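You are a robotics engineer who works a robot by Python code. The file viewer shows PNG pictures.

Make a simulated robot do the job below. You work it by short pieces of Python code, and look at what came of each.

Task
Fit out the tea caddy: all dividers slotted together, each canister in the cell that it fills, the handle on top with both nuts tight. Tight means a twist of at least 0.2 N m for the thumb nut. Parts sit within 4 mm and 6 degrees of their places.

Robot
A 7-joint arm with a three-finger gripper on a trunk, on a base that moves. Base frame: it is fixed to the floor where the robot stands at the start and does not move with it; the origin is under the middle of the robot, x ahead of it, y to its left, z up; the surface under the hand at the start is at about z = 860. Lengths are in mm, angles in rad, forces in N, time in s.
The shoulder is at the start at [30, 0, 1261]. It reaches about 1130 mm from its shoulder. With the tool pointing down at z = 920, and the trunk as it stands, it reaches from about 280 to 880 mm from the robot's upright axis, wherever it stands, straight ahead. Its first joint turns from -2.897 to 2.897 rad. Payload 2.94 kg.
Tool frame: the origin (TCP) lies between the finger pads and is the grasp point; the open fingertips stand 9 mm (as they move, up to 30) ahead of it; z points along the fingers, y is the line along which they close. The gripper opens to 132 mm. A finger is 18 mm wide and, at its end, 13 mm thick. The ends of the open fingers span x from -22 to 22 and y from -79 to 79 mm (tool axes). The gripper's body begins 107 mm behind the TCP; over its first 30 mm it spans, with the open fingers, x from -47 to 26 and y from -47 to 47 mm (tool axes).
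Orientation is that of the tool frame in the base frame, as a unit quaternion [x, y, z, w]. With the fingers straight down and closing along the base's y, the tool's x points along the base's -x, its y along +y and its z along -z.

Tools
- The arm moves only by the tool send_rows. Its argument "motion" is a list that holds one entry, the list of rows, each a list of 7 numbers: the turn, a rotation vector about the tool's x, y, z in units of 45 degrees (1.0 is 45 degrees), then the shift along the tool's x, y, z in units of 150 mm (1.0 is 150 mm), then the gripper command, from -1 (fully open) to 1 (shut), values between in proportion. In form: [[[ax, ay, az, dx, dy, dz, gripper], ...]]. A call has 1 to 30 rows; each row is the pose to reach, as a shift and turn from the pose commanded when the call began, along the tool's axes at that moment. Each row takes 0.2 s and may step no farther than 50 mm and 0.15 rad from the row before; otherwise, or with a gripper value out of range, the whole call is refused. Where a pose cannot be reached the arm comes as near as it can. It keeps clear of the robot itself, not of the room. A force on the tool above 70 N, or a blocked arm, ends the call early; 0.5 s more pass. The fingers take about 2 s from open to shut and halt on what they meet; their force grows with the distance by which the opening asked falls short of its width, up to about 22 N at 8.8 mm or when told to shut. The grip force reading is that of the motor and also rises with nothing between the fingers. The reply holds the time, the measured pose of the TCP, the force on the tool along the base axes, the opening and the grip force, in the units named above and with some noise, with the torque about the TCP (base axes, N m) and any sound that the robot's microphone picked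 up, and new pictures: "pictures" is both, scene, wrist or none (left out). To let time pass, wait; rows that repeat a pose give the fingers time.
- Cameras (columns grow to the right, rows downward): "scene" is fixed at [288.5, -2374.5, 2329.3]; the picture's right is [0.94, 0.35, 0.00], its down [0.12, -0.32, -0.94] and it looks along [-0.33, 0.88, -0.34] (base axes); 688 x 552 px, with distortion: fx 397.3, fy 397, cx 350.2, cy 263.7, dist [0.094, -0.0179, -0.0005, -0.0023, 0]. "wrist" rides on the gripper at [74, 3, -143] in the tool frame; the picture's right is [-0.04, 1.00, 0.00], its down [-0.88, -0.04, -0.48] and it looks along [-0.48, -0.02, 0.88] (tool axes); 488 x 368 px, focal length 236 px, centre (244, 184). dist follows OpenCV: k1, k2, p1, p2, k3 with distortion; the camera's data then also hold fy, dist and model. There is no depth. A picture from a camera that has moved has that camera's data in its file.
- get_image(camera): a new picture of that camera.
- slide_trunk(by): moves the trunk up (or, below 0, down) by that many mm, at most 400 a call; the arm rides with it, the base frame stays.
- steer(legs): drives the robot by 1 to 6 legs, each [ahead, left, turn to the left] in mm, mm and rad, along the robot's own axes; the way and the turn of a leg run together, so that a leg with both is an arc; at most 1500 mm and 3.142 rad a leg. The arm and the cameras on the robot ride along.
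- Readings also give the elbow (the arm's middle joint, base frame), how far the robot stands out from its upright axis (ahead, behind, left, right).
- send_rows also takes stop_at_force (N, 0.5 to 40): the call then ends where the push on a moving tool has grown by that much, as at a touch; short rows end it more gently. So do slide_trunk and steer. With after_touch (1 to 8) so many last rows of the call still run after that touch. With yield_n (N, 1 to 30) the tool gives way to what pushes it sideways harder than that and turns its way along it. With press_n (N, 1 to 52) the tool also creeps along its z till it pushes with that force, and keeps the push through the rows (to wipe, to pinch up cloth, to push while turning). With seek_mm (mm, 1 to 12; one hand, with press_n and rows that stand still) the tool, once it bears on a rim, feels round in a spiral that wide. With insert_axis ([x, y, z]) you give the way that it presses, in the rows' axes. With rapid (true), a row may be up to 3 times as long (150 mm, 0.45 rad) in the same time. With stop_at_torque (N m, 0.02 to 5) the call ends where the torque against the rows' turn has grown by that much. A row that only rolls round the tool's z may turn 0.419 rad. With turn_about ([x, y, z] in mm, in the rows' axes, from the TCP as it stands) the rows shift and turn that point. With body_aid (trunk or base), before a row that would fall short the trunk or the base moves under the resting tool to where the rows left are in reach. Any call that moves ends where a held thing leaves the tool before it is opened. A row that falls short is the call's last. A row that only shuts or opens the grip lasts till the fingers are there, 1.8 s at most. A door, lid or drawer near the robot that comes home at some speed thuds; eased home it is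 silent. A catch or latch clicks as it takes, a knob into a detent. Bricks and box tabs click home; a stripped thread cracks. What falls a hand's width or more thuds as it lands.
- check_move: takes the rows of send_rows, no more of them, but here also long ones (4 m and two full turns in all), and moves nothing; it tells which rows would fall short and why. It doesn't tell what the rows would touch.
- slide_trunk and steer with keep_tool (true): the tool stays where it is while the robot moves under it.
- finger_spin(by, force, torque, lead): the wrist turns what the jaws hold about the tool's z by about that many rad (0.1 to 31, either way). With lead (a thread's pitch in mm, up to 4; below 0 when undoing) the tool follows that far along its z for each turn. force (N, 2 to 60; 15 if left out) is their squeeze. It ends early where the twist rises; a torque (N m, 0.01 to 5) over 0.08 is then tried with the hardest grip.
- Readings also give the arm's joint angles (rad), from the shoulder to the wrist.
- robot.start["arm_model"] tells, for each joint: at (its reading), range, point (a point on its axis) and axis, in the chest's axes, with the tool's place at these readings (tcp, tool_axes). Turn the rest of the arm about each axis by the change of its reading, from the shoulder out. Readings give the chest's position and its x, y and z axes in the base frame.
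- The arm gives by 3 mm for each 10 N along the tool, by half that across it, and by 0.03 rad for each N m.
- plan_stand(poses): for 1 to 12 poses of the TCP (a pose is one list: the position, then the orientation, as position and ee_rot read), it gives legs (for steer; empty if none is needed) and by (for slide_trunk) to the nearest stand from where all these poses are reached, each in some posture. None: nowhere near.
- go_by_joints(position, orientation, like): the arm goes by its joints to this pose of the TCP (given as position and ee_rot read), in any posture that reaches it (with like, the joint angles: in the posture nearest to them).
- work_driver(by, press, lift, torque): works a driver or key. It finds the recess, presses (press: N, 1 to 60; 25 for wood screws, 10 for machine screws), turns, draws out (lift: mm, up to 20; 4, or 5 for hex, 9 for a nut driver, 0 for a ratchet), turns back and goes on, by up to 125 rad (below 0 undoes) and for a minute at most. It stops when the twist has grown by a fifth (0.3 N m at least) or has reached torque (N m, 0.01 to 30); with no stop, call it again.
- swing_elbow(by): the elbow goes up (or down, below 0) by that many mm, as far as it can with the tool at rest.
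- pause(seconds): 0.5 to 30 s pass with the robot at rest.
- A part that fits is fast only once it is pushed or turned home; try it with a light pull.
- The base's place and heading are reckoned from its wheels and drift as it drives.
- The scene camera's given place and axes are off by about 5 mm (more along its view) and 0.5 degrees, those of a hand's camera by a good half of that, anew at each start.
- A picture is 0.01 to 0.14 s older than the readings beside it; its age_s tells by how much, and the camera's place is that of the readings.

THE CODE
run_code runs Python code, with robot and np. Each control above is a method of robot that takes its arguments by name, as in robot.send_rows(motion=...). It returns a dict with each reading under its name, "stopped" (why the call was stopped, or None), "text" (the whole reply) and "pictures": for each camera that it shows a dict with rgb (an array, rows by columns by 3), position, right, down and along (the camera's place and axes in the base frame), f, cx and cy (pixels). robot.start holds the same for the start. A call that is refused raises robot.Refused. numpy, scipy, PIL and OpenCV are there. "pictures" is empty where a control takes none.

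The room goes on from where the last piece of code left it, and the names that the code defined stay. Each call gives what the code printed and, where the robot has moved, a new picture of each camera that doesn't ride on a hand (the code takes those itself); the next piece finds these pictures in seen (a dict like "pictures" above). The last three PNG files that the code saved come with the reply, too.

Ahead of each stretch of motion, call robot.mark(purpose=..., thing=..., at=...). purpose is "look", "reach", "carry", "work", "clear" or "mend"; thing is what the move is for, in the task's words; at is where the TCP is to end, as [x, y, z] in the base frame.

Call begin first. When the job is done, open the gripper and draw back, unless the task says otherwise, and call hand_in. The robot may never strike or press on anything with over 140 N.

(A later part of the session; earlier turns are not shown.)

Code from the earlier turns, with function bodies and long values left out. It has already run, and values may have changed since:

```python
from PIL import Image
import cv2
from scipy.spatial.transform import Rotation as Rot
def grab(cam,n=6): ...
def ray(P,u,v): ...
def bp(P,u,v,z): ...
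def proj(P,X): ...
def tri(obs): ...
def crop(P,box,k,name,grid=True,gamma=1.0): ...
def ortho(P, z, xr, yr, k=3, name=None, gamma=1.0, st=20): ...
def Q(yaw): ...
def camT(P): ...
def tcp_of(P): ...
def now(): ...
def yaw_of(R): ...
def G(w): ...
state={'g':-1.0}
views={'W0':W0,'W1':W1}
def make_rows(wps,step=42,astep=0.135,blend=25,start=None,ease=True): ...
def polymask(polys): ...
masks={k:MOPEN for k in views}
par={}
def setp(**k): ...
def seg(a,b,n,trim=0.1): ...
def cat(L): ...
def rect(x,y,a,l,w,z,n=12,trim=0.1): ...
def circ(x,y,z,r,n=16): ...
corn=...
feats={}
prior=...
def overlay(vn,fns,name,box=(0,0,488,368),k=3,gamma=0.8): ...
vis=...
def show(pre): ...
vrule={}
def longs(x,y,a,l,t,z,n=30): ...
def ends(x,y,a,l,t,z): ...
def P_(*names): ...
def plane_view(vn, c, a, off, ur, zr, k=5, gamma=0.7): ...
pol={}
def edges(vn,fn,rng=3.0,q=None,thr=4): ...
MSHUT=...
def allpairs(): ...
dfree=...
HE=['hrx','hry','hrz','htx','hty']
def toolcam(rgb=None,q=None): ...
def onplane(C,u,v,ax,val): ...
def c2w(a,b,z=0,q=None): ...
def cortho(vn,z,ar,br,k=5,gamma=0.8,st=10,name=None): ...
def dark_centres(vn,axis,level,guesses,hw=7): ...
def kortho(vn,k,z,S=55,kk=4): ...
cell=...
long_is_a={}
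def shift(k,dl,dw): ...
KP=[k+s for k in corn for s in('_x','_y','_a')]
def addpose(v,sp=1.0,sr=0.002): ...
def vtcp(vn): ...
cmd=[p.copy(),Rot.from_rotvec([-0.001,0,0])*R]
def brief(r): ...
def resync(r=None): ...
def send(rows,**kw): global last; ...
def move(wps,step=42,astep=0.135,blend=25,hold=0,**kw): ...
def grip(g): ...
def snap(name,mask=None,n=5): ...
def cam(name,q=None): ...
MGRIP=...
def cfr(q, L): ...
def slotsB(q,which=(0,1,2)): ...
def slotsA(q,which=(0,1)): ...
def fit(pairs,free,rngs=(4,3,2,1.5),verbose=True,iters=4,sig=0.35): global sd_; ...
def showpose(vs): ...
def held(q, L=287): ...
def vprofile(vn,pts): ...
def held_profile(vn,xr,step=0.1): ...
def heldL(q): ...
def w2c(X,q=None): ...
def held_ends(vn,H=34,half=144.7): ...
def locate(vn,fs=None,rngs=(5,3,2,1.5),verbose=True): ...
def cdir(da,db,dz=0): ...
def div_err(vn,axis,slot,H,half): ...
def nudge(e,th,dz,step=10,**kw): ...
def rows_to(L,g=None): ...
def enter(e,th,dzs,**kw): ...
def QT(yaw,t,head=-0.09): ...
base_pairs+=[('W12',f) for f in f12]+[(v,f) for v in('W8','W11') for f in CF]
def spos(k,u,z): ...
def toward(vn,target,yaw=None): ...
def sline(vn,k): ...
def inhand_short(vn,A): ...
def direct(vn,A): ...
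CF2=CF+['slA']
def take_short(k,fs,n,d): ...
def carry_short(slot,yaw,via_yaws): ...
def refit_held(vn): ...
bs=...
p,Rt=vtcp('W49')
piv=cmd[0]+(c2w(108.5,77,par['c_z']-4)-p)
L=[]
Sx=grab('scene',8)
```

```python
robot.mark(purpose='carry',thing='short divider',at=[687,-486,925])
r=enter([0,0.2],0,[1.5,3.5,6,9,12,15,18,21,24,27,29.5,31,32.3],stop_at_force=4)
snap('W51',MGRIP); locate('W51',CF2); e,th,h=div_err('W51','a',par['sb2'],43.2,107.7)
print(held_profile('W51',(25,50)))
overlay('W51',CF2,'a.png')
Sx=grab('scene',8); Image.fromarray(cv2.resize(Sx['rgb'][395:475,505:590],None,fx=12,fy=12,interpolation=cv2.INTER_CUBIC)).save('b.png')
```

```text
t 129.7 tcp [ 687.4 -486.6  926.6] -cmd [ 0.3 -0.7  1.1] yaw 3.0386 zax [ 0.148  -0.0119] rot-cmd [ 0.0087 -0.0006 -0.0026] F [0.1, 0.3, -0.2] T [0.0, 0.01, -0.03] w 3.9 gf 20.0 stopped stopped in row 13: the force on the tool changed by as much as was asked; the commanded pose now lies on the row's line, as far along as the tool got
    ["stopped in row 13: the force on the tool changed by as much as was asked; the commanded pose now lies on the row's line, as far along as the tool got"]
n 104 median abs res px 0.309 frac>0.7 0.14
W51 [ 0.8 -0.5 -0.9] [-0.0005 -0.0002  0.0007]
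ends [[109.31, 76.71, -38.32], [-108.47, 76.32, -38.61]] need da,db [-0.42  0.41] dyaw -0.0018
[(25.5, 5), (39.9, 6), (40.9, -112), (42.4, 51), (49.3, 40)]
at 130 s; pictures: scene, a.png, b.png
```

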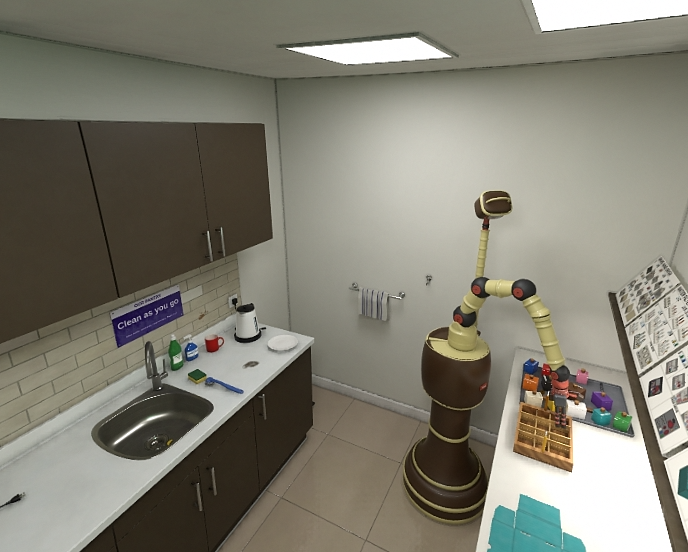

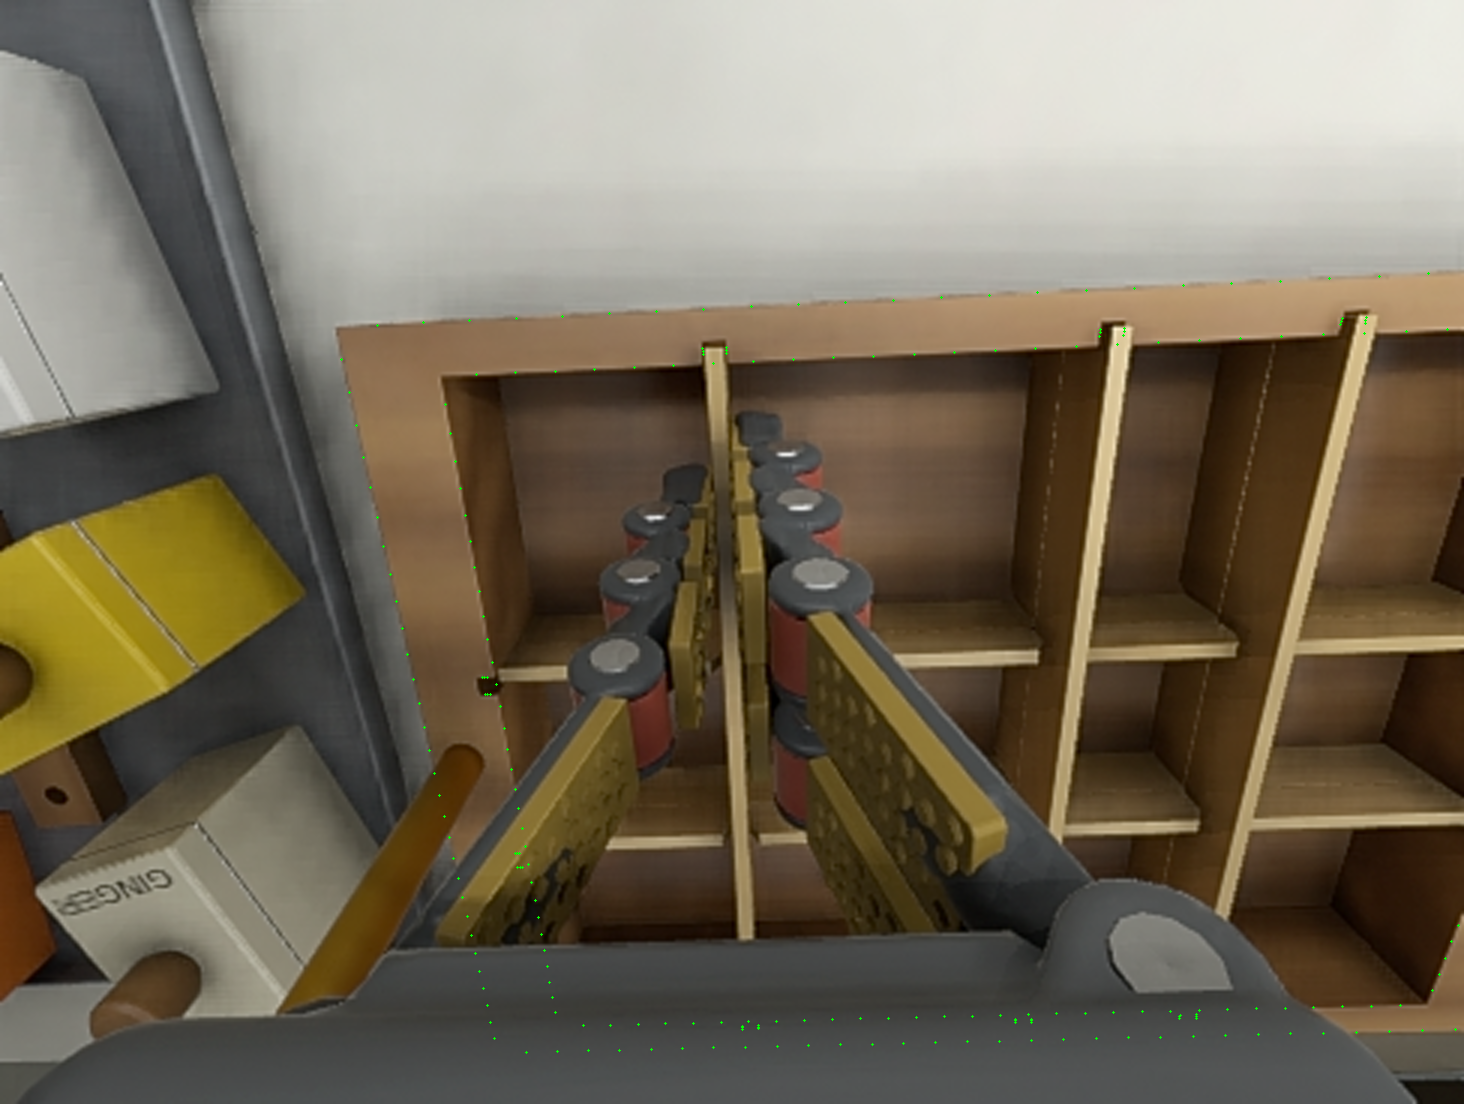

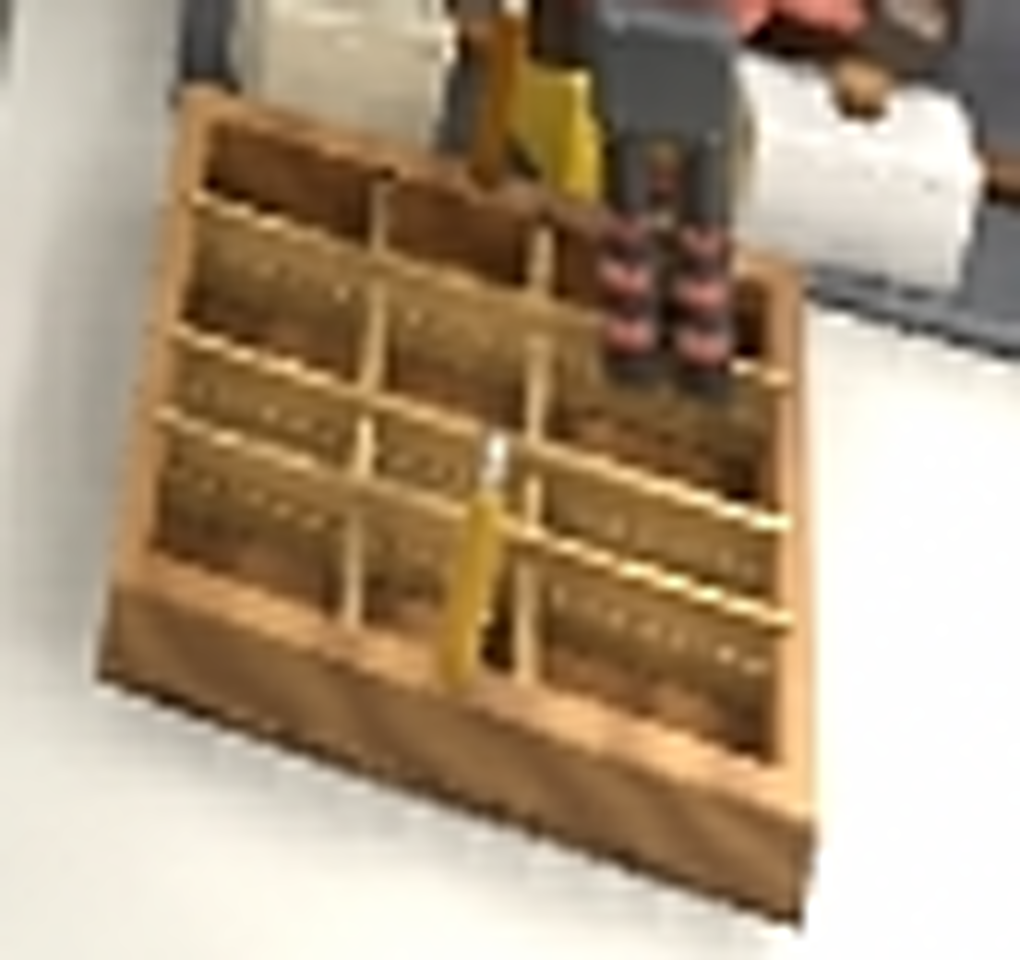

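```python
setp(zbot=865.3,gapb=0)
for k in corn:
    feats[k+'B']=lambda q,k=k: rect(q[k+'_x'],q[k+'_y'],q[k+'_a'],q[k+'_l']+q['gapb'],q[k+'_w']+q['gapb'],q['zbot'],8); vrule[k+'B']=lambda f:f>0.12
    vrule[k]=lambda f:f<0.0
feats['pink']=lambda q: rect(q['pink_x'],q['pink_y'],q['pink_a'],q['pink_l']+q['gap'],q['pink_w']+q['gap'],q['zlid'])
feats['pinkK']=lambda q: circ(q['pink_x'],q['pink_y'],q['zlid']+q['kh'],q['rknob'],24)
extra={'W20':['brown','purple','pink','green'],'W23':['brown','black','pink','yellow','white'],'W31':['brown','purple','pink'],'W40':['brown','purple','red','black'],'W44':['yellow','cream','white'],'W12':['brown','purple']}
bp2=[p for p in base_pairs if p[0] not in('W5','W6')]
bp2+=[(v,k+s) for v in extra for k in extra[v] for s in('','K','B')]+[(v,k+'B') for v in('W3','W4') for k in vis[v]]
bp2+=[(v,f) for v in('W20','W31','W40','W23') for f in('S3',)]+[('W23',f) for f in('n1','n1h','n2','n2h','handle','hholes','cin','cout')]
bp2+=[(v,f) for v in('W14','W28','W35','W44') for f in CF2]
bp2=list(dict.fromkeys(bp2))
PV=[]
for v in set(p[0] for p in bp2): PV+=addpose(v,1.0,0.001)
R=fit(bp2,HE+P_('o_','kh','rknob','zlid','zbot','c_','n','h_','gap','sa','sb','sw')+KP+dfree+PV,rngs=(2.5,1.8,1.3))
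show(['h','o_','kh','rk','z','c_','n','gap','s']); print({k:round(float(sd_[k]),4) for k in HE})
for k in corn: print(k,[round(par[k+s],3 if s=='_a' else 1) for s in('_x','_y','_a','_l','_w')])
showpose(sorted(set(p[0] for p in bp2)))
overlay('W23',[k+s for k in corn for s in('','K','B')],'a.png')
```

```text
n 5170 median abs res px 0.127 frac>0.7 0.05
{'hrx': -0.0015, 'hry': 0.0011, 'hrz': 0.0046, 'htx': 0.8691, 'hty': 2.0076, 'htz': 0, 'o_x': 0.1481, 'o_y': -3.6056, 'o_a': 0.0074, 'zlid': 925.7, 'zknob': 942.1, 'rknob': 9.5, 'c_x': 613.8, 'c_y': -556.8, 'c_a': -0.1027, 'c_il': 209.2, 'c_iw': 280.1, 'c_ol': 232.8, 'c_ow': 323.9, 'c_z': 912.2, 'n1_x': 635.3, 'n1_y': -194.2, 'n2_x': 937.2, 'n2_y': -112.4, 'n_z': 877.7, 'n_r': 12.7, 'n_h': 3.1233, 'h_x': 764.6, 'h_y': -249.8, 'h_a': -0.0754, 'h_l': 332.0, 'h_w': 23.8, 'h_z': 876.1, 'h_d': 306.4, 'h_r': 3.741, 'kh': 19.3, 'gap': -0.4045, 'sa0': -35.6, 'sa1': 23.5, 'sb0': -65.0, 'sb1': -12.1, 'sb2': 76.9, 'sw': 5.3, 'sd': 5.0, 'zbot': 865.3, 'gapb': 0.0622}
{'hrx': 0.0003, 'hry': 0.0003, 'hrz': 0.0011, 'htx': 0.2812, 'hty': 0.2817}
yellow [681.2, -308.2, -1.259, 63.6, 45.7]
white [775.4, -314.9, 0.057, 82.0, 51.5]
black [675.6, -127.4, 0.138, 75.7, 69.6]
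red [684.0, -7.3, -0.153, 82.0, 63.6]
brown [787.7, -163.4, -0.592, 82.0, 75.7]
purple [911.8, -186.4, -1.127, 75.7, 57.5]
teal [886.0, -326.7, 0.579, 57.5, 51.5]
green [973.3, -323.5, -1.987, 63.6, 57.5]
cream [581.3, -309.6, 0.19, 75.7, 45.7]
orange [574.8, -166.2, -0.211, 69.6, 63.6]
blue [582.9, 16.6, 1.083, 69.6, 51.5]
pink [850.1, 15.9, -0.151, 51.5, 45.7]
W0 [ 0.  -0.   1.1] [-0.0007 -0.0013  0.    ]
W1 [-0.4  0.8 -0.5] [ 0.0006 -0.0004  0.0004]
W11 [-0.2  0.5 -0.7] [-0.0006 -0.0006 -0.0012]
W12 [ 0.8 -0.2  1. ] [-0.0003  0.0001 -0.0005]
W14 [ 0.4  1.3 -0.1] [ 0.0002  0.0004 -0.0006]
W2 [ 0.5 -0.5  1.4] [ 0.0001 -0.0003 -0.0003]
W20 [ 0.8 -0.9  0.7] [0.0002 0.0019 0.0015]
W23 [-1.   0.3 -1. ] [ 0.0009  0.0001 -0.0012]
W28 [0.2 0.1 0.3] [-0.0003  0.0001 -0.0005]
W3 [ 0.6  1.4 -0.3] [-0.0012 -0.     -0.0001]
W31 [-0.7  1.3 -0.3] [0.0014 0.0013 0.0005]
W35 [ 0.1 -1.3 -0. ] [-0.0012 -0.0013  0.0003]
W4 [-1.   0.  -0.6] [-0.001  -0.0003 -0.0004]
W40 [ 0.  -0.4 -0.8] [-0.0005 -0.0007 -0.0002]
W44 [-0.1 -0.7  0.8] [0.0006 0.0002 0.0019]
W7 [ 0.3 -1.7 -1.2] [-0.0007 -0.0002 -0.0008]
W8 [-0.3  0.3  0.1] [-0.0005  0.0003  0.0008]
at 130 s; pictures: a.png
```

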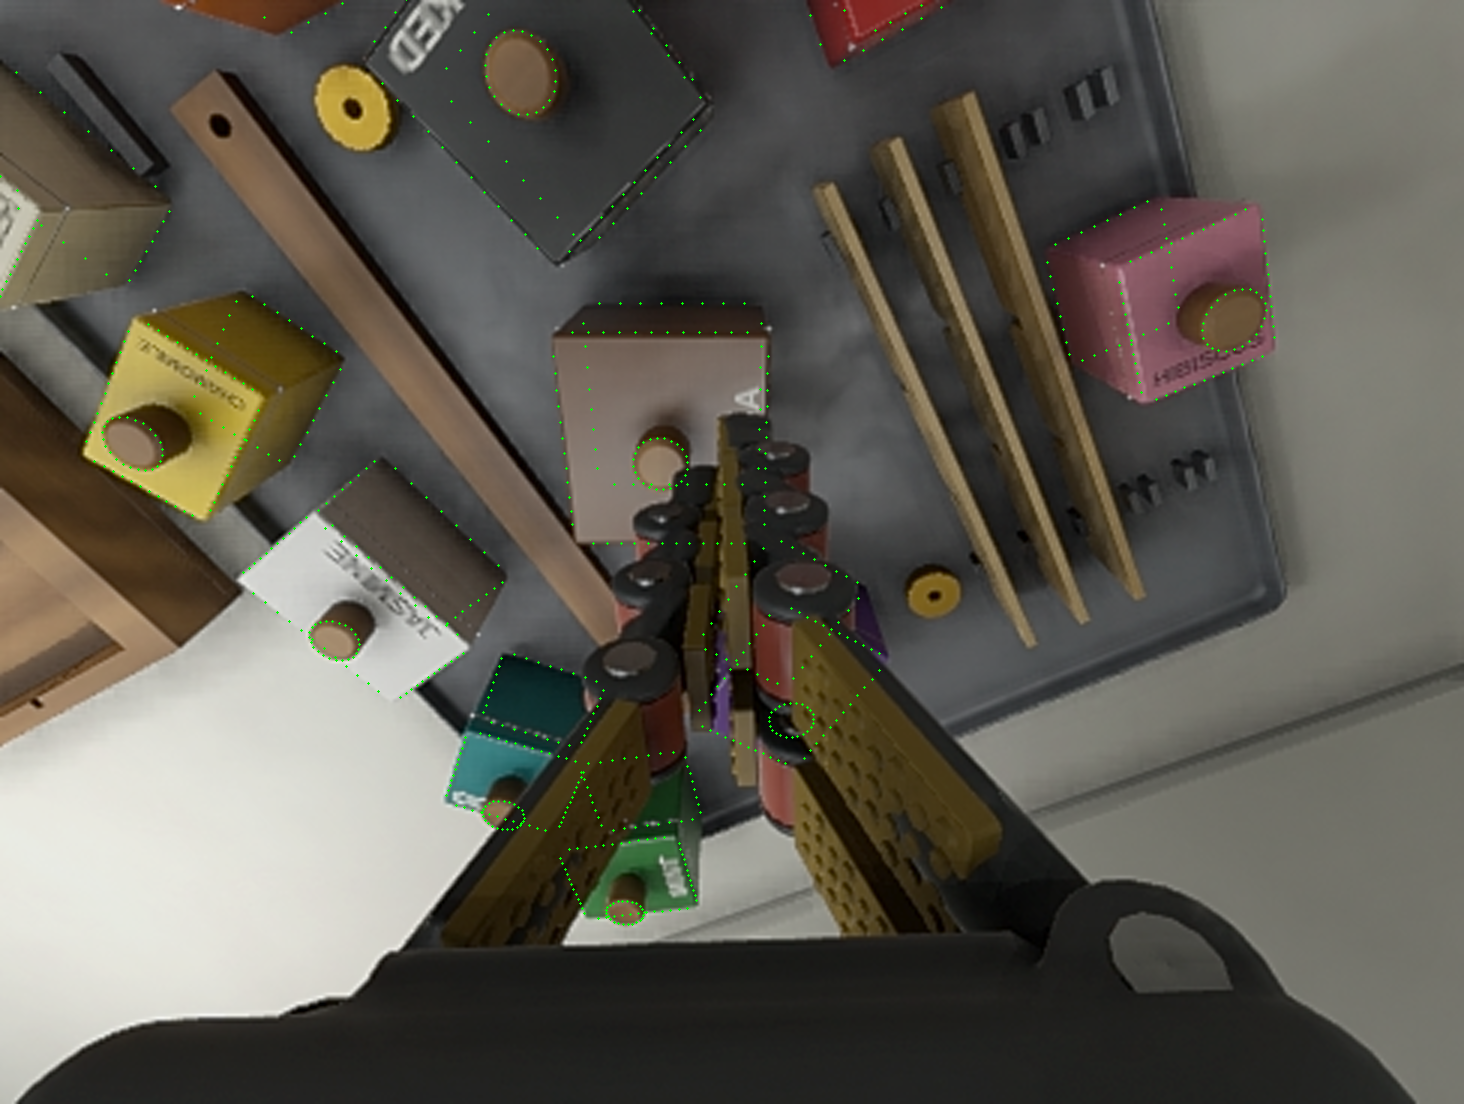

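```python
POSTS=[c2w(0,153.2)[:2],c2w(0,-153.2)[:2]]
ZG=par['zlid']+33.5; KH=par['zlid']-par['zbot']; WOPEN=34
def cellc(k):
    A=[(-par['c_il']/2,par['sa0']-2.1),(par['sa0']+2.1,par['sa1']-2.1),(par['sa1']+2.1,par['c_il']/2)]
    B=[(-par['c_iw']/2,par['sb0']-2.1),(par['sb0']+2.1,par['sb1']-2.1),(par['sb1']+2.1,par['sb2']-2.1),(par['sb2']+2.1,par['c_iw']/2)]
    i,j=cell[k]; return np.mean(A[i]),np.mean(B[j])
def detour(a,b,clear):
    a=np.array(a[:2],float);b=np.array(b[:2],float); c=POSTS[0]
    def dist(p,q):
        t=np.clip((c-p)@(q-p)/((q-p)@(q-p)),0,1); return np.linalg.norm(p+t*(q-p)-c)
    cl=min(clear,np.linalg.norm(a-c)-0.5,np.linalg.norm(b-c)-0.5)
    if dist(a,b)>=cl: return []
    ring=[c+(clear+8)*np.array([np.cos(t),np.sin(t)]) for t in np.arange(0,2*np.pi,0.1)]
    best=None
    for i,p in enumerate(ring):
        if dist(a,p)<cl: continue
        for j,q in enumerate(ring):
            if (i==j or dist(p,q)>=clear) and dist(q,b)>=cl:
                L=np.linalg.norm(p-a)+np.linalg.norm(q-p)+np.linalg.norm(b-q)+(3 if i!=j else 0)
                if best is None or L<best[0]: best=(L,[p] if i==j else [p,q])
    return best[1]
def level_path(a,b,z,y0,y1,clear,vias=None):
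    pts=[np.array(a[:2],float)]+[np.array(v,float) for v in (vias if vias is not None else detour(a,b,clear))]+[np.array(b[:2],float)]
    s=np.r_[0,np.cumsum(np.linalg.norm(np.diff(pts,axis=0),axis=1))]; s/=s[-1]
    return [([p[0],p[1],z],y0+(y1-y0)*t) for p,t in zip(pts,s)]
def kframe(q): return Rot.from_rotvec([q['kx_a'],q['ky_a'],0])*Rot.from_euler('z',q['k_a']),np.array([q['k_x'],q['k_y'],q['k_z']])
def kin(q):
    Rk,c=kframe(q); L=[]
    for z,g in((0,q['gap']),(KH,0)):
        X,T=rect(0,0,0,q['k_l']+g,q['k_w']+g,z,18,0.06); L.append((X,T,np.c_[T[:,1],-T[:,0],0*T[:,0]]))
    return [(Rk.apply(X)+c,Rk.apply(T),Rk.apply(N)) for X,T,N in L]
feats['kT']=lambda q:kin(q)[0]; feats['kB']=lambda q:kin(q)[1]; vrule['kT']=lambda f:f<-0.01; vrule['kB']=lambda f:f>0.04
MK34=cv2.dilate(polymask([[(262,135),(282,135),(287,146),(298,150),(306,166),(322,188),(322,205),(375,293),(405,296),(430,335),(488,368),(0,368),(50,340),(108,333),(160,228),(158,215),(173,190),(184,168),(201,154),(219,153),(219,185),(207,240),(186,258),(168,314),(300,311),(286,266),(272,256)]]),np.ones((1,3),np.uint8))
def kinit(vn,k):
    p,Rt=vtcp(vn); Rk=Rt.inv()*Rot.from_euler('z',par[k+'_a'])*Rot.from_euler('x',np.pi)
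    c=Rt.inv().apply(np.array([par[k+'_x'],par[k+'_y'],par['zlid']])-p); M=Rk.as_matrix()
    setp(k_x=c[0],k_y=c[1],k_z=c[2],k_a=np.arctan2(M[1,0],M[0,0]),kx_a=-M[1,2],ky_a=M[0,2],k_l=par[k+'_l'],k_w=par[k+'_w'])
def kfit(vn,mask,st=0.002,sz=0.8,sxy=3,rngs=(6,4,2.5,1.5)):
    masks['T:'+vn]=mask
    for n,s in(('kx_a',st),('ky_a',st),('k_z',sz),('k_x',sxy),('k_y',sxy),('k_a',0.03)): prior[n]=(par[n],s)
    R=fit([('T:'+vn,'kT'),('T:'+vn,'kB')],['k_x','k_y','k_z','k_a','kx_a','ky_a'],rngs=rngs,verbose=False); a=np.concatenate(list(R.values()))
    print('in tool: x %.1f y %.1f z %.1f a %.3f tilt %.3f %.3f | n %d res %.2f out %.2f'%(par['k_x'],par['k_y'],par['k_z'],par['k_a'],par['kx_a'],par['ky_a'],len(a),np.median(abs(a)),(abs(a)>0.8).mean()))
state['yaw']=-3.243; state['n']=52; state['tb']=np.array([0.,0.,0.]); state['cb']=np.array([0.,0.,0.]); placed=[]
def newview(mask):
    v='W%d'%state['n']; state['n']+=1; snap(v,mask); return v
def reach(k,yaw,vias=None,z=1002):
    T=np.array([par[k+'_x'],par[k+'_y'],ZG])-state['tb']
    robot.mark(purpose='reach',thing=k+' canister',at=T.round(0).tolist())
    r=move(level_path(cmd[0],T,z,state['yaw'],yaw,68,vias)+[(T,yaw)],step=42,astep=0.14,blend=18)
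    state['yaw']=yaw; return look_knob(k)
def look_knob(k):
    v=newview(MK34); kinit(v,k); print('expected %.1f %.1f %.1f %.3f'%(par['k_x'],par['k_y'],par['k_z'],par['k_a'])); kfit(v,MK34); overlay('T:'+v,['kT','kB'],'a.png'); return v
robot.mark(purpose='clear',thing='short divider',at=[687,-486,1000])
grip(G(16))
r0=Q(-3.243)
T=np.array([par['yellow_x'],par['yellow_y'],ZG])
robot.mark(purpose='reach',thing='yellow canister',at=T.round(0).tolist())
r=move([(cmd[0]+[0,0,35],cmd[1],G(16)),([695,-480,1002],-3.15,G(26)),([712,-410,1002],-2.75,G(WOPEN)),([T[0],T[1],1002],-2.2),(T,-2.2)],step=42,astep=0.14,blend=18)
state['yaw']=-2.2
v=look_knob('yellow')
```

```text
t 130.4 tcp [ 687.8 -485.7  925.7] -cmd [ 0.4  0.9 -0.9] yaw 3.0410 zax [ 0.1457 -0.014 ] rot-cmd [-0.0024  0.0023  0.002 ] F [0.3, -0.6, 0.2] T [0.03, 0.01, 0.01] w 16.1 gf 0.0 stopped None
    ['mean force: [-0.25, -0.09, -0.11]']
t 133.3 tcp [ 680.6 -307.1  958.5] -cmd [-0.6  1.2 -0.6] yaw -2.1983 zax [ 0.0062 -0.0093] rot-cmd [-0.0093 -0.0062  0.0017] F [-0.7, -0.2, 0.6] T [0.0, 0.01, -0.01] w 34.3 gf 0.1 stopped None
expected 0.0 1.6 33.0 2.202
in tool: x 0.7 y 1.1 z 32.0 a 2.202 tilt 0.010 0.005 | n 46 res 0.09 out 0.00
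at 133 s; pictures: scene, a.png
```

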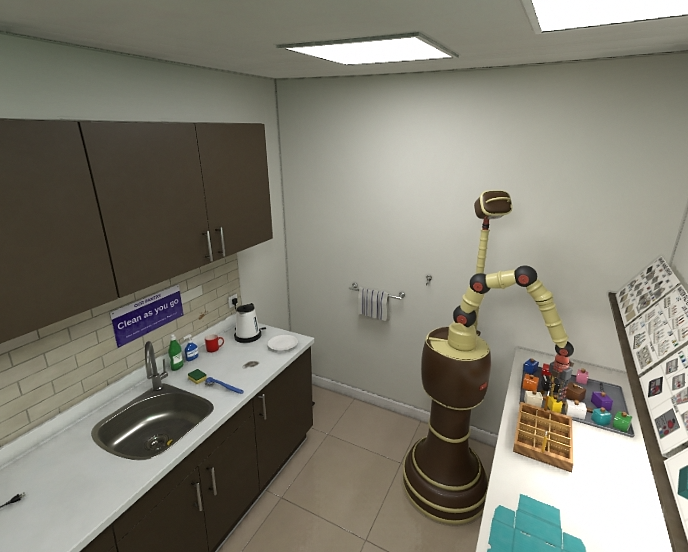

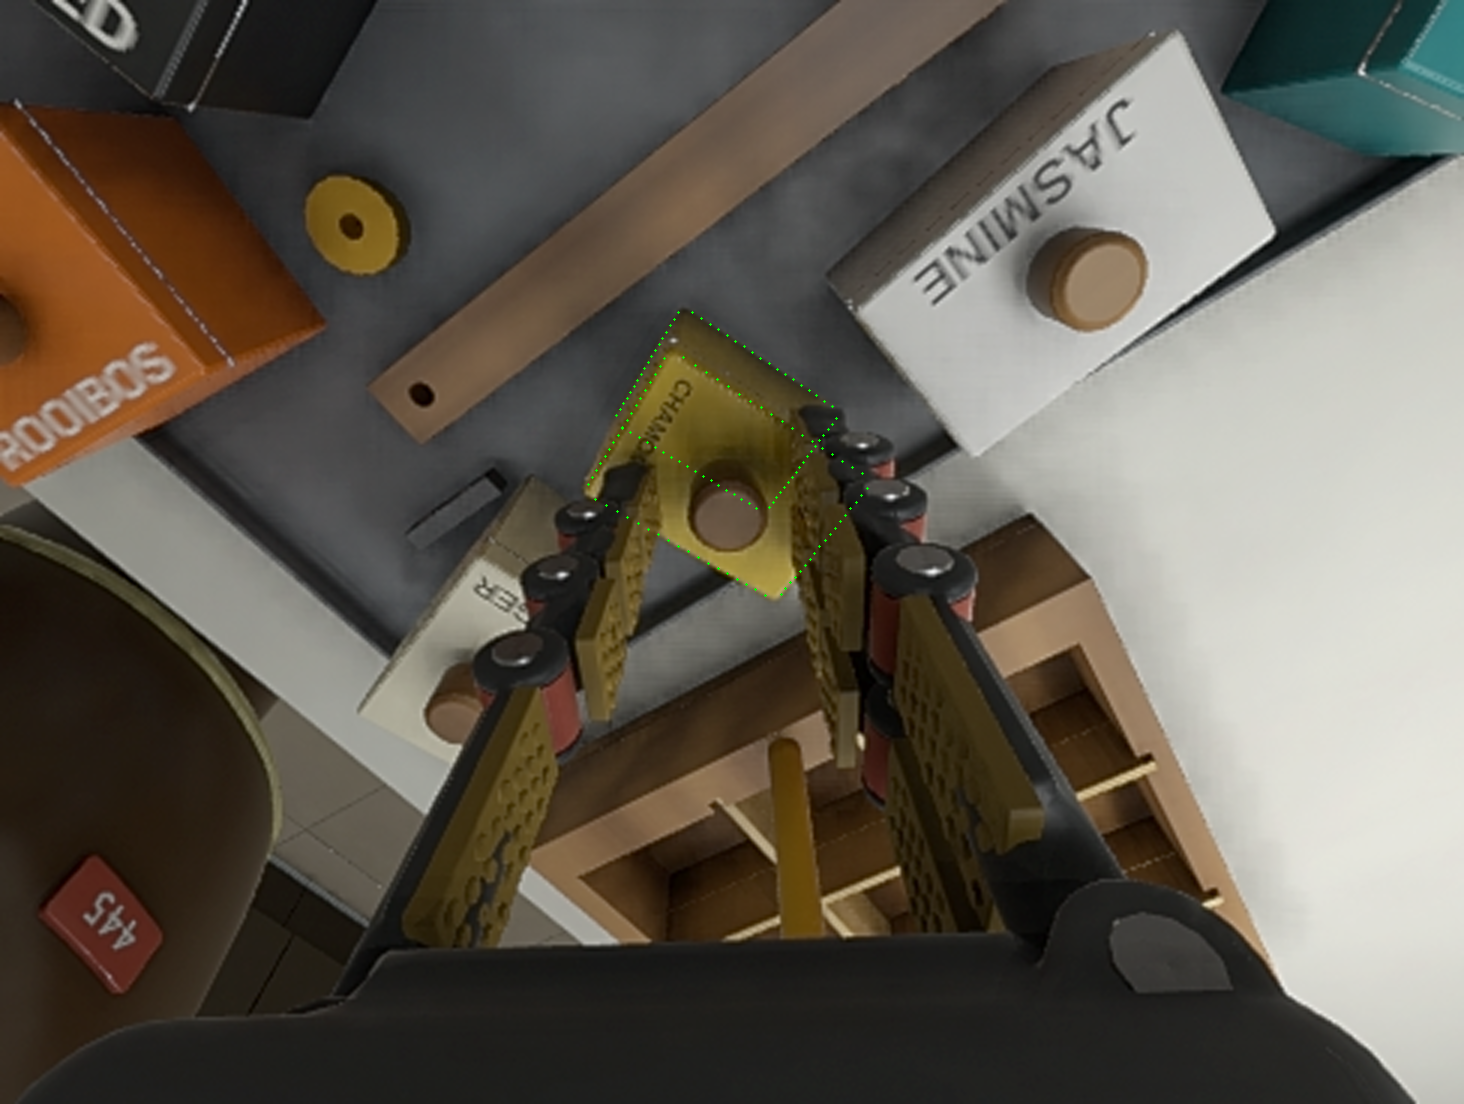

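```python
ZC=1057
def grab_knob(k):
    dx,dy=par['k_x']-0.0,par['k_y']-0.45
    d=np.array([dx if abs(dx)>1.3 else 0,dy if abs(dy)>2.5 else 0,np.clip(par['k_z']-33,-3,3) if abs(par['k_z']-33)>2 else 0])
    if np.any(d):
        print('shift',d.round(1)); send([[0,0,0,*map(float,d/150),state['g']],[0,0,0,*map(float,d/150),1.0],[0,0,0,*map(float,d/150),1.0],[0,0,0,*map(float,d/150),1.0],[0,0,0,*map(float,d/150),1.0]])
    else: grip(1)
    par['k_x']-=d[0]; par['k_z']-=d[2]; par['k_y']=0.45
    v=newview(MSHUT); kfit(v,MSHUT,st=0.006,sxy=2,rngs=(4,2.5,1.5)); overlay('T:'+v,['kT','kB'],'b.png',(150,60,340,250),5); return v
def kpose(p,Rt):
    Rk,c=kframe(par); bot=p+Rt.apply(c+Rk.apply([0,0,KH])); ax=Rt.apply(Rk.apply([1,0,0])); dn=Rt.apply(Rk.apply([0,0,1]))
    return bot,np.arctan2(ax[1],ax[0]),dn
def wrap_pi(a): return (a+np.pi/2)%np.pi-np.pi/2
def ktarget(k,yaw_hint,hover):
    a,b=cellc(k); ang=par['c_a']+(0 if long_is_a[k] else np.pi/2)
    _,cur,_=kpose(np.zeros(3),Q(yaw_hint)); yaw=yaw_hint+wrap_pi(ang-cur)
    bot,_,_=kpose(np.zeros(3),Q(yaw)); return c2w(a,b,par['c_z']+3.7+hover)-bot,yaw
def boxmask(vn,boxes):
    C=cam(vn); m=np.zeros((368,488),np.uint8)
    for X in boxes:
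        if ((X-C['position'])@C['along']).min()<10: continue
        cv2.fillConvexPoly(m,cv2.convexHull(np.clip(proj(C,X),-3000,3000).round().astype(np.int32)),1)
    return cv2.dilate(m,np.ones((7,7),np.uint8))
def box(x,y,a,l,w,z0,z1): return np.concatenate([rect(x,y,a,l,w,z,2,0)[0] for z in(z0,z1)])
def caddy_boxes():
    B=[box(*p,0,12,12,par['c_z'],1028) for p in POSTS]
    for k in placed:
        c=c2w(*cellc(k)); ang=par['c_a']+(0 if long_is_a[k] else np.pi/2); zl=par['c_z']-39.3+KH
        B+=[box(c[0],c[1],ang,par[k+'_l']+2,par[k+'_w']+2,par['c_z'],zl),box(c[0],c[1],0,19,19,zl,zl+20)]
    return B
def divtops(q):
    L=[(a,q['sb%d'%j]+e*2.1,0,e) for j in range(3) for e in(-1,1) for a in np.linspace(-100,100,16)]
    X,T,N=cfr(q,L); X[:,2]+=3.7; return X,T,N
feats['dtop']=divtops; pol['dtop']=1
def hover_err(k,refit=True):
    v=newview(MSHUT)
    if refit: kfit(v,MSHUT,st=0.006,sz=0.5,sxy=1.5,rngs=(3,2,1.5))
    p,Rt=vtcp(v); Rk,c=kframe(par); hb=np.concatenate([rect(0,0,0,par['k_l'],par['k_w'],z,2,0)[0] for z in(0,KH)])
    masks[v]=MSHUT|boxmask(v,caddy_boxes()+[p+Rt.apply(Rk.apply(hb)+c)])
    locate(v,['cin','cout','slA'],rngs=(4,3,2,1.5))
    bot,ang,dn=kpose(*vtcp(v)); w=w2c(bot)[0]; e=np.array(cellc(k))-w[:2]; th=wrap_pi(par['c_a']+(0 if long_is_a[k] else np.pi/2)-ang)
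    print(k,'need da,db',e.round(2),'dyaw %.3f'%th,'bottom over rim %.1f'%w[2],'lean',dn[:2].round(3))
    Rk,c=kframe(par); p,Rt=vtcp(v)
    overlay(v,['cin','cout','dtop',p+Rt.apply(np.concatenate([f[0] for f in kin(par)]))],'a.png')
    return e,th,w[2]
def carry(k,yaw_hint,pre=None,vias=None,hover=7):
    T,yaw=ktarget(k,yaw_hint,hover); T=T-state['cb']
    robot.mark(purpose='carry',thing=k+' canister',at=[round(T[0]),round(T[1]),round(T[2]-43-hover)])
    clear=max(68,np.hypot(par[k+'_l'],par[k+'_w'])/2+24)
    pre=pre or []; a=pre[-1][0] if pre else cmd[0]; y0=pre[-1][1] if pre else state['yaw']
    r=move(pre+level_path(a,T,ZC,y0,yaw,clear,vias)+[(T,yaw)],step=42,astep=0.14,blend=18)
    state['yaw']=yaw
    return hover_err(k)
grab_knob('yellow')
e,th,h=carry('yellow',-1.04)
```

```text
t 134.3 tcp [ 680.9 -307.6  956.6] -cmd [-0.3  0.7 -2.6] yaw -2.1989 zax [ 0.0025 -0.0072] rot-cmd [-0.0072 -0.0025  0.0011] F [-0.3, 0.0, -0.1] T [-0.01, 0.0, 0.01] w 19.3 gf 21.5 stopped None
    ['mean force: [0.08, 0.32, 0.07]']
in tool: x 0.3 y 0.7 z 31.8 a 2.208 tilt 0.009 0.006 | n 40 res 0.07 out 0.00
t 138.1 tcp [ 539.1 -588.5 1015.1] -cmd [-0.1 -0.1  0.1] yaw -1.0293 zax [ 0.0012 -0.0045] rot-cmd [-0.0045 -0.0012  0.0069] F [-0.2, -0.1, -0.8] T [0.0, 0.02, 0.03] w 19.3 gf 21.6 stopped None
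in tool: x 0.3 y 0.5 z 31.7 a 2.207 tilt 0.007 0.008 | n 40 res 0.04 out 0.00
n 108 median abs res px 0.063 frac>0.7 0.02
W54 [ 0.1  0.7 -1.1] [ 0.0005 -0.0003 -0.0006]
yellow need da,db [0.42 1.41] dyaw -0.007 bottom over rim 10.4 lean [-0.009 -0.001]
at 138 s; pictures: scene, b.png, a.png
```

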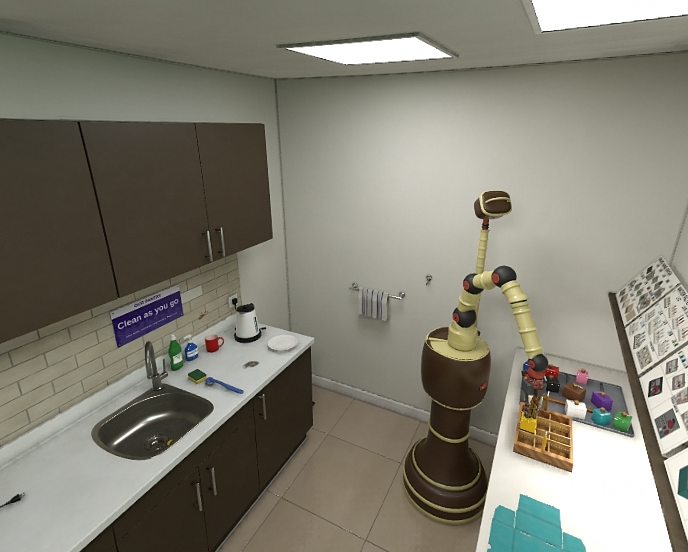

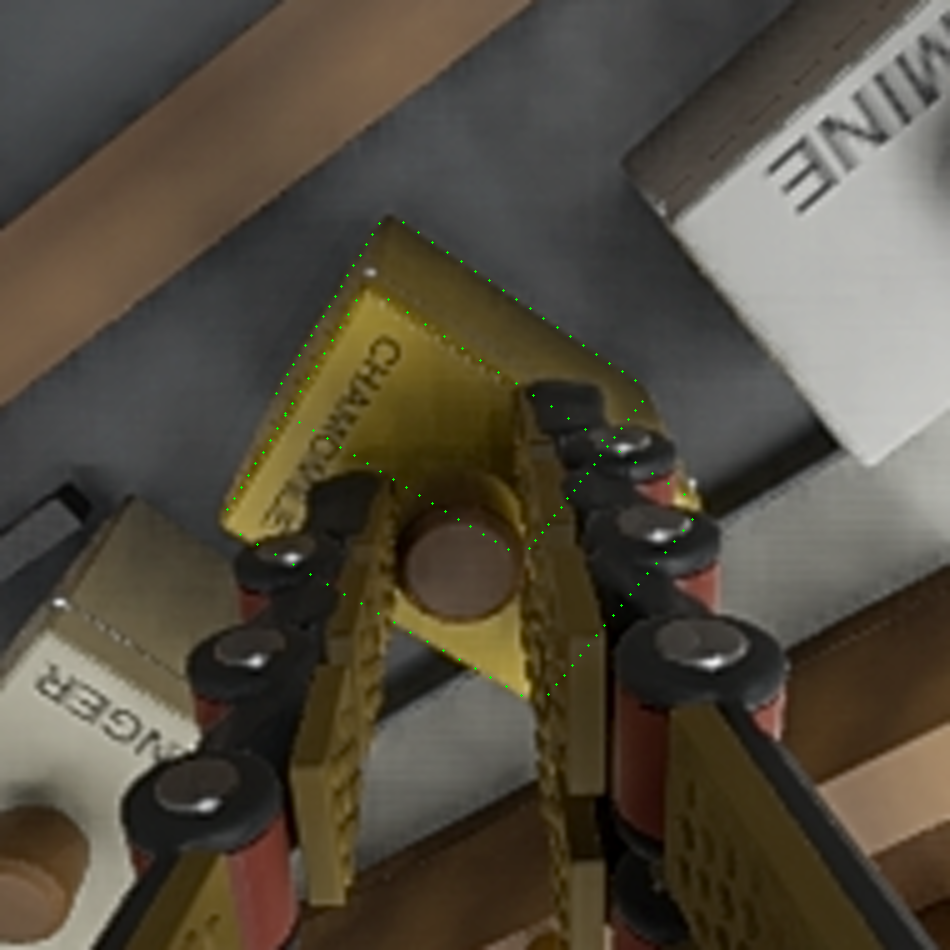

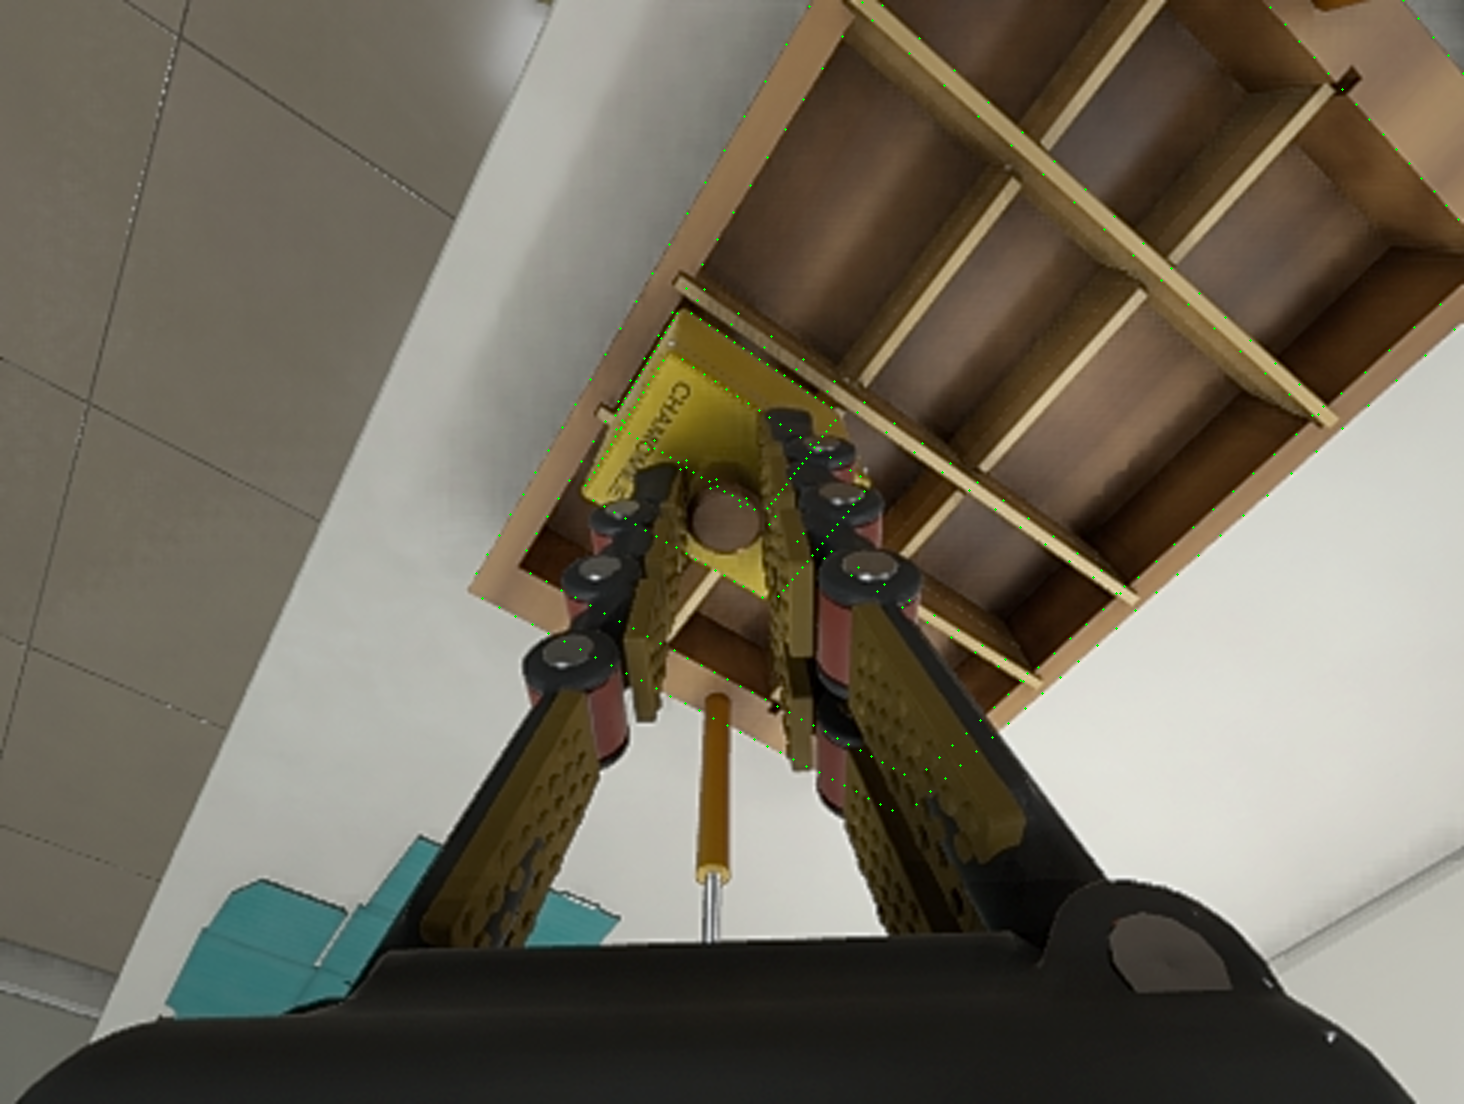

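```python
import inspect
def lower(k,e,th,h,f=4.0):
    D=h+39.3; z0=cmd[0][2]; zr=now()[0][2]
    dz=[min(1.5,max(h-7,0)),max(h-5.5,2)]+list(np.linspace(h+3,D+1.0,4))
    r=enter(e,th,dz,stop_at_force=f)
    left=D-(zr-now()[0][2])
    print('left to floor %.1f'%left, r['stopped'])
    return left
left=lower('yellow',e*0.9,th*0.9,h)
v=newview(MSHUT); crop(views[v],(0,0,488,368),2,'a.png')
```

```text
t 141.2 tcp [ 541.3 -586.8  965.8] -cmd [1.5 0.4 1.5] yaw -1.0401 zax [-0.0031 -0.0043] rot-cmd [-0.0043  0.0031  0.0025] F [-0.4, -1.0, -0.3] T [0.01, 0.08, -0.01] w 19.3 gf 22.3 stopped stopped in row 6: the force on the tool changed by as much as was asked; the commanded pose now lies on the row's line, as far along as the tool got
    ["stopped in row 6: the force on the tool changed by as much as was asked; the commanded pose now lies on the row's line, as far along as the tool got"]
left to floor -0.6 stopped in row 6: the force on the tool changed by as much as was asked; the commanded pose now lies on the row's line, as far along as the tool got
at 141 s; pictures: scene, a.png
```

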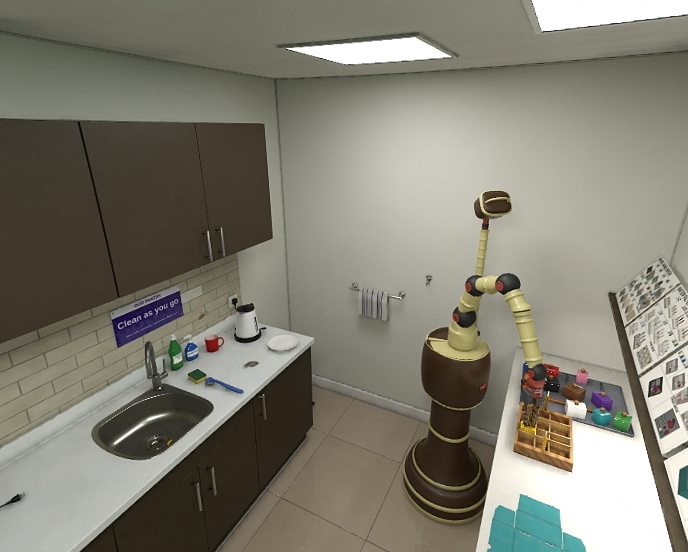

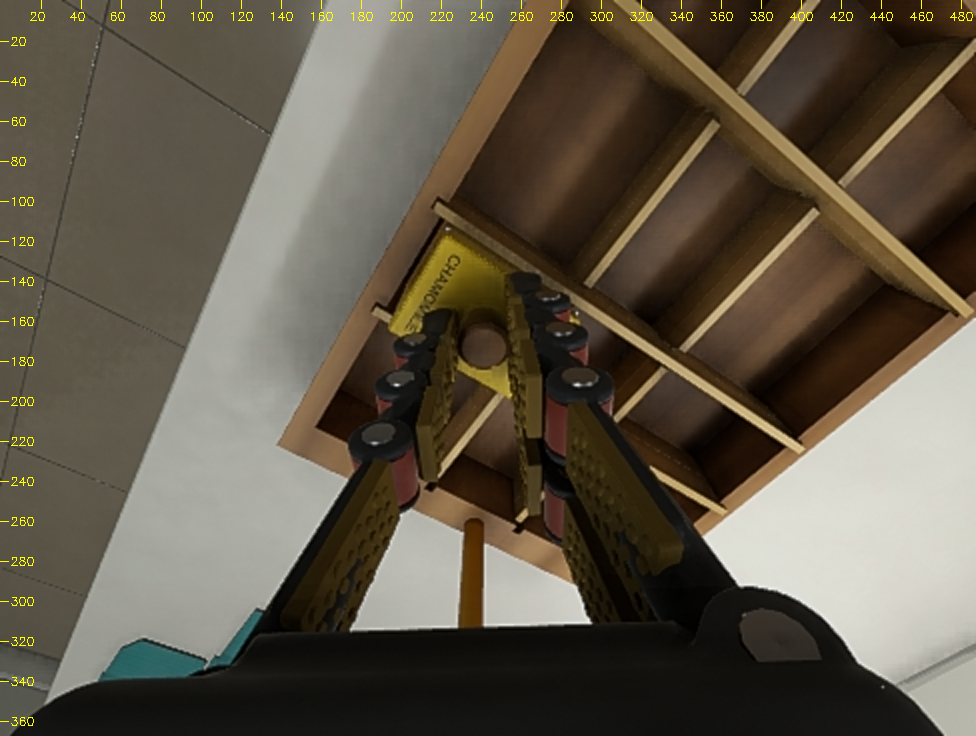

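```python
def release(k):
    robot.mark(purpose='clear',thing=k+' canister',at=cmd[0].round(0).tolist())
    grip(G(WOPEN)); placed.append(k)
release('yellow')
v=reach('white',-1.04)
```

```text
t 142.5 tcp [ 540.7 -586.5  965.7] -cmd [-0.6  0.3 -0.1] yaw -1.0396 zax [-0.003 -0.002] rot-cmd [ 0.0023 -0.0001  0.0006] F [-0.8, 0.1, 0.0] T [-0.02, -0.03, -0.06] w 34.1 gf 0.0 stopped None
    ['mean force: [-0.13, 0.15, 0.03]']
t 145.9 tcp [ 774.4 -316.1  961. ] -cmd [-0.9 -1.2  1.8] yaw -1.0394 zax [0.0049 0.0002] rot-cmd [ 0.0001 -0.0049  0.0006] F [-0.6, -0.4, 0.3] T [0.0, -0.01, -0.03] w 34.1 gf 0.1 stopped None
expected 0.8 1.8 35.2 2.045
in tool: x 0.4 y 2.3 z 34.8 a 2.046 tilt 0.004 0.003 | n 41 res 0.11 out 0.00
at 146 s; pictures: scene, a.png
```

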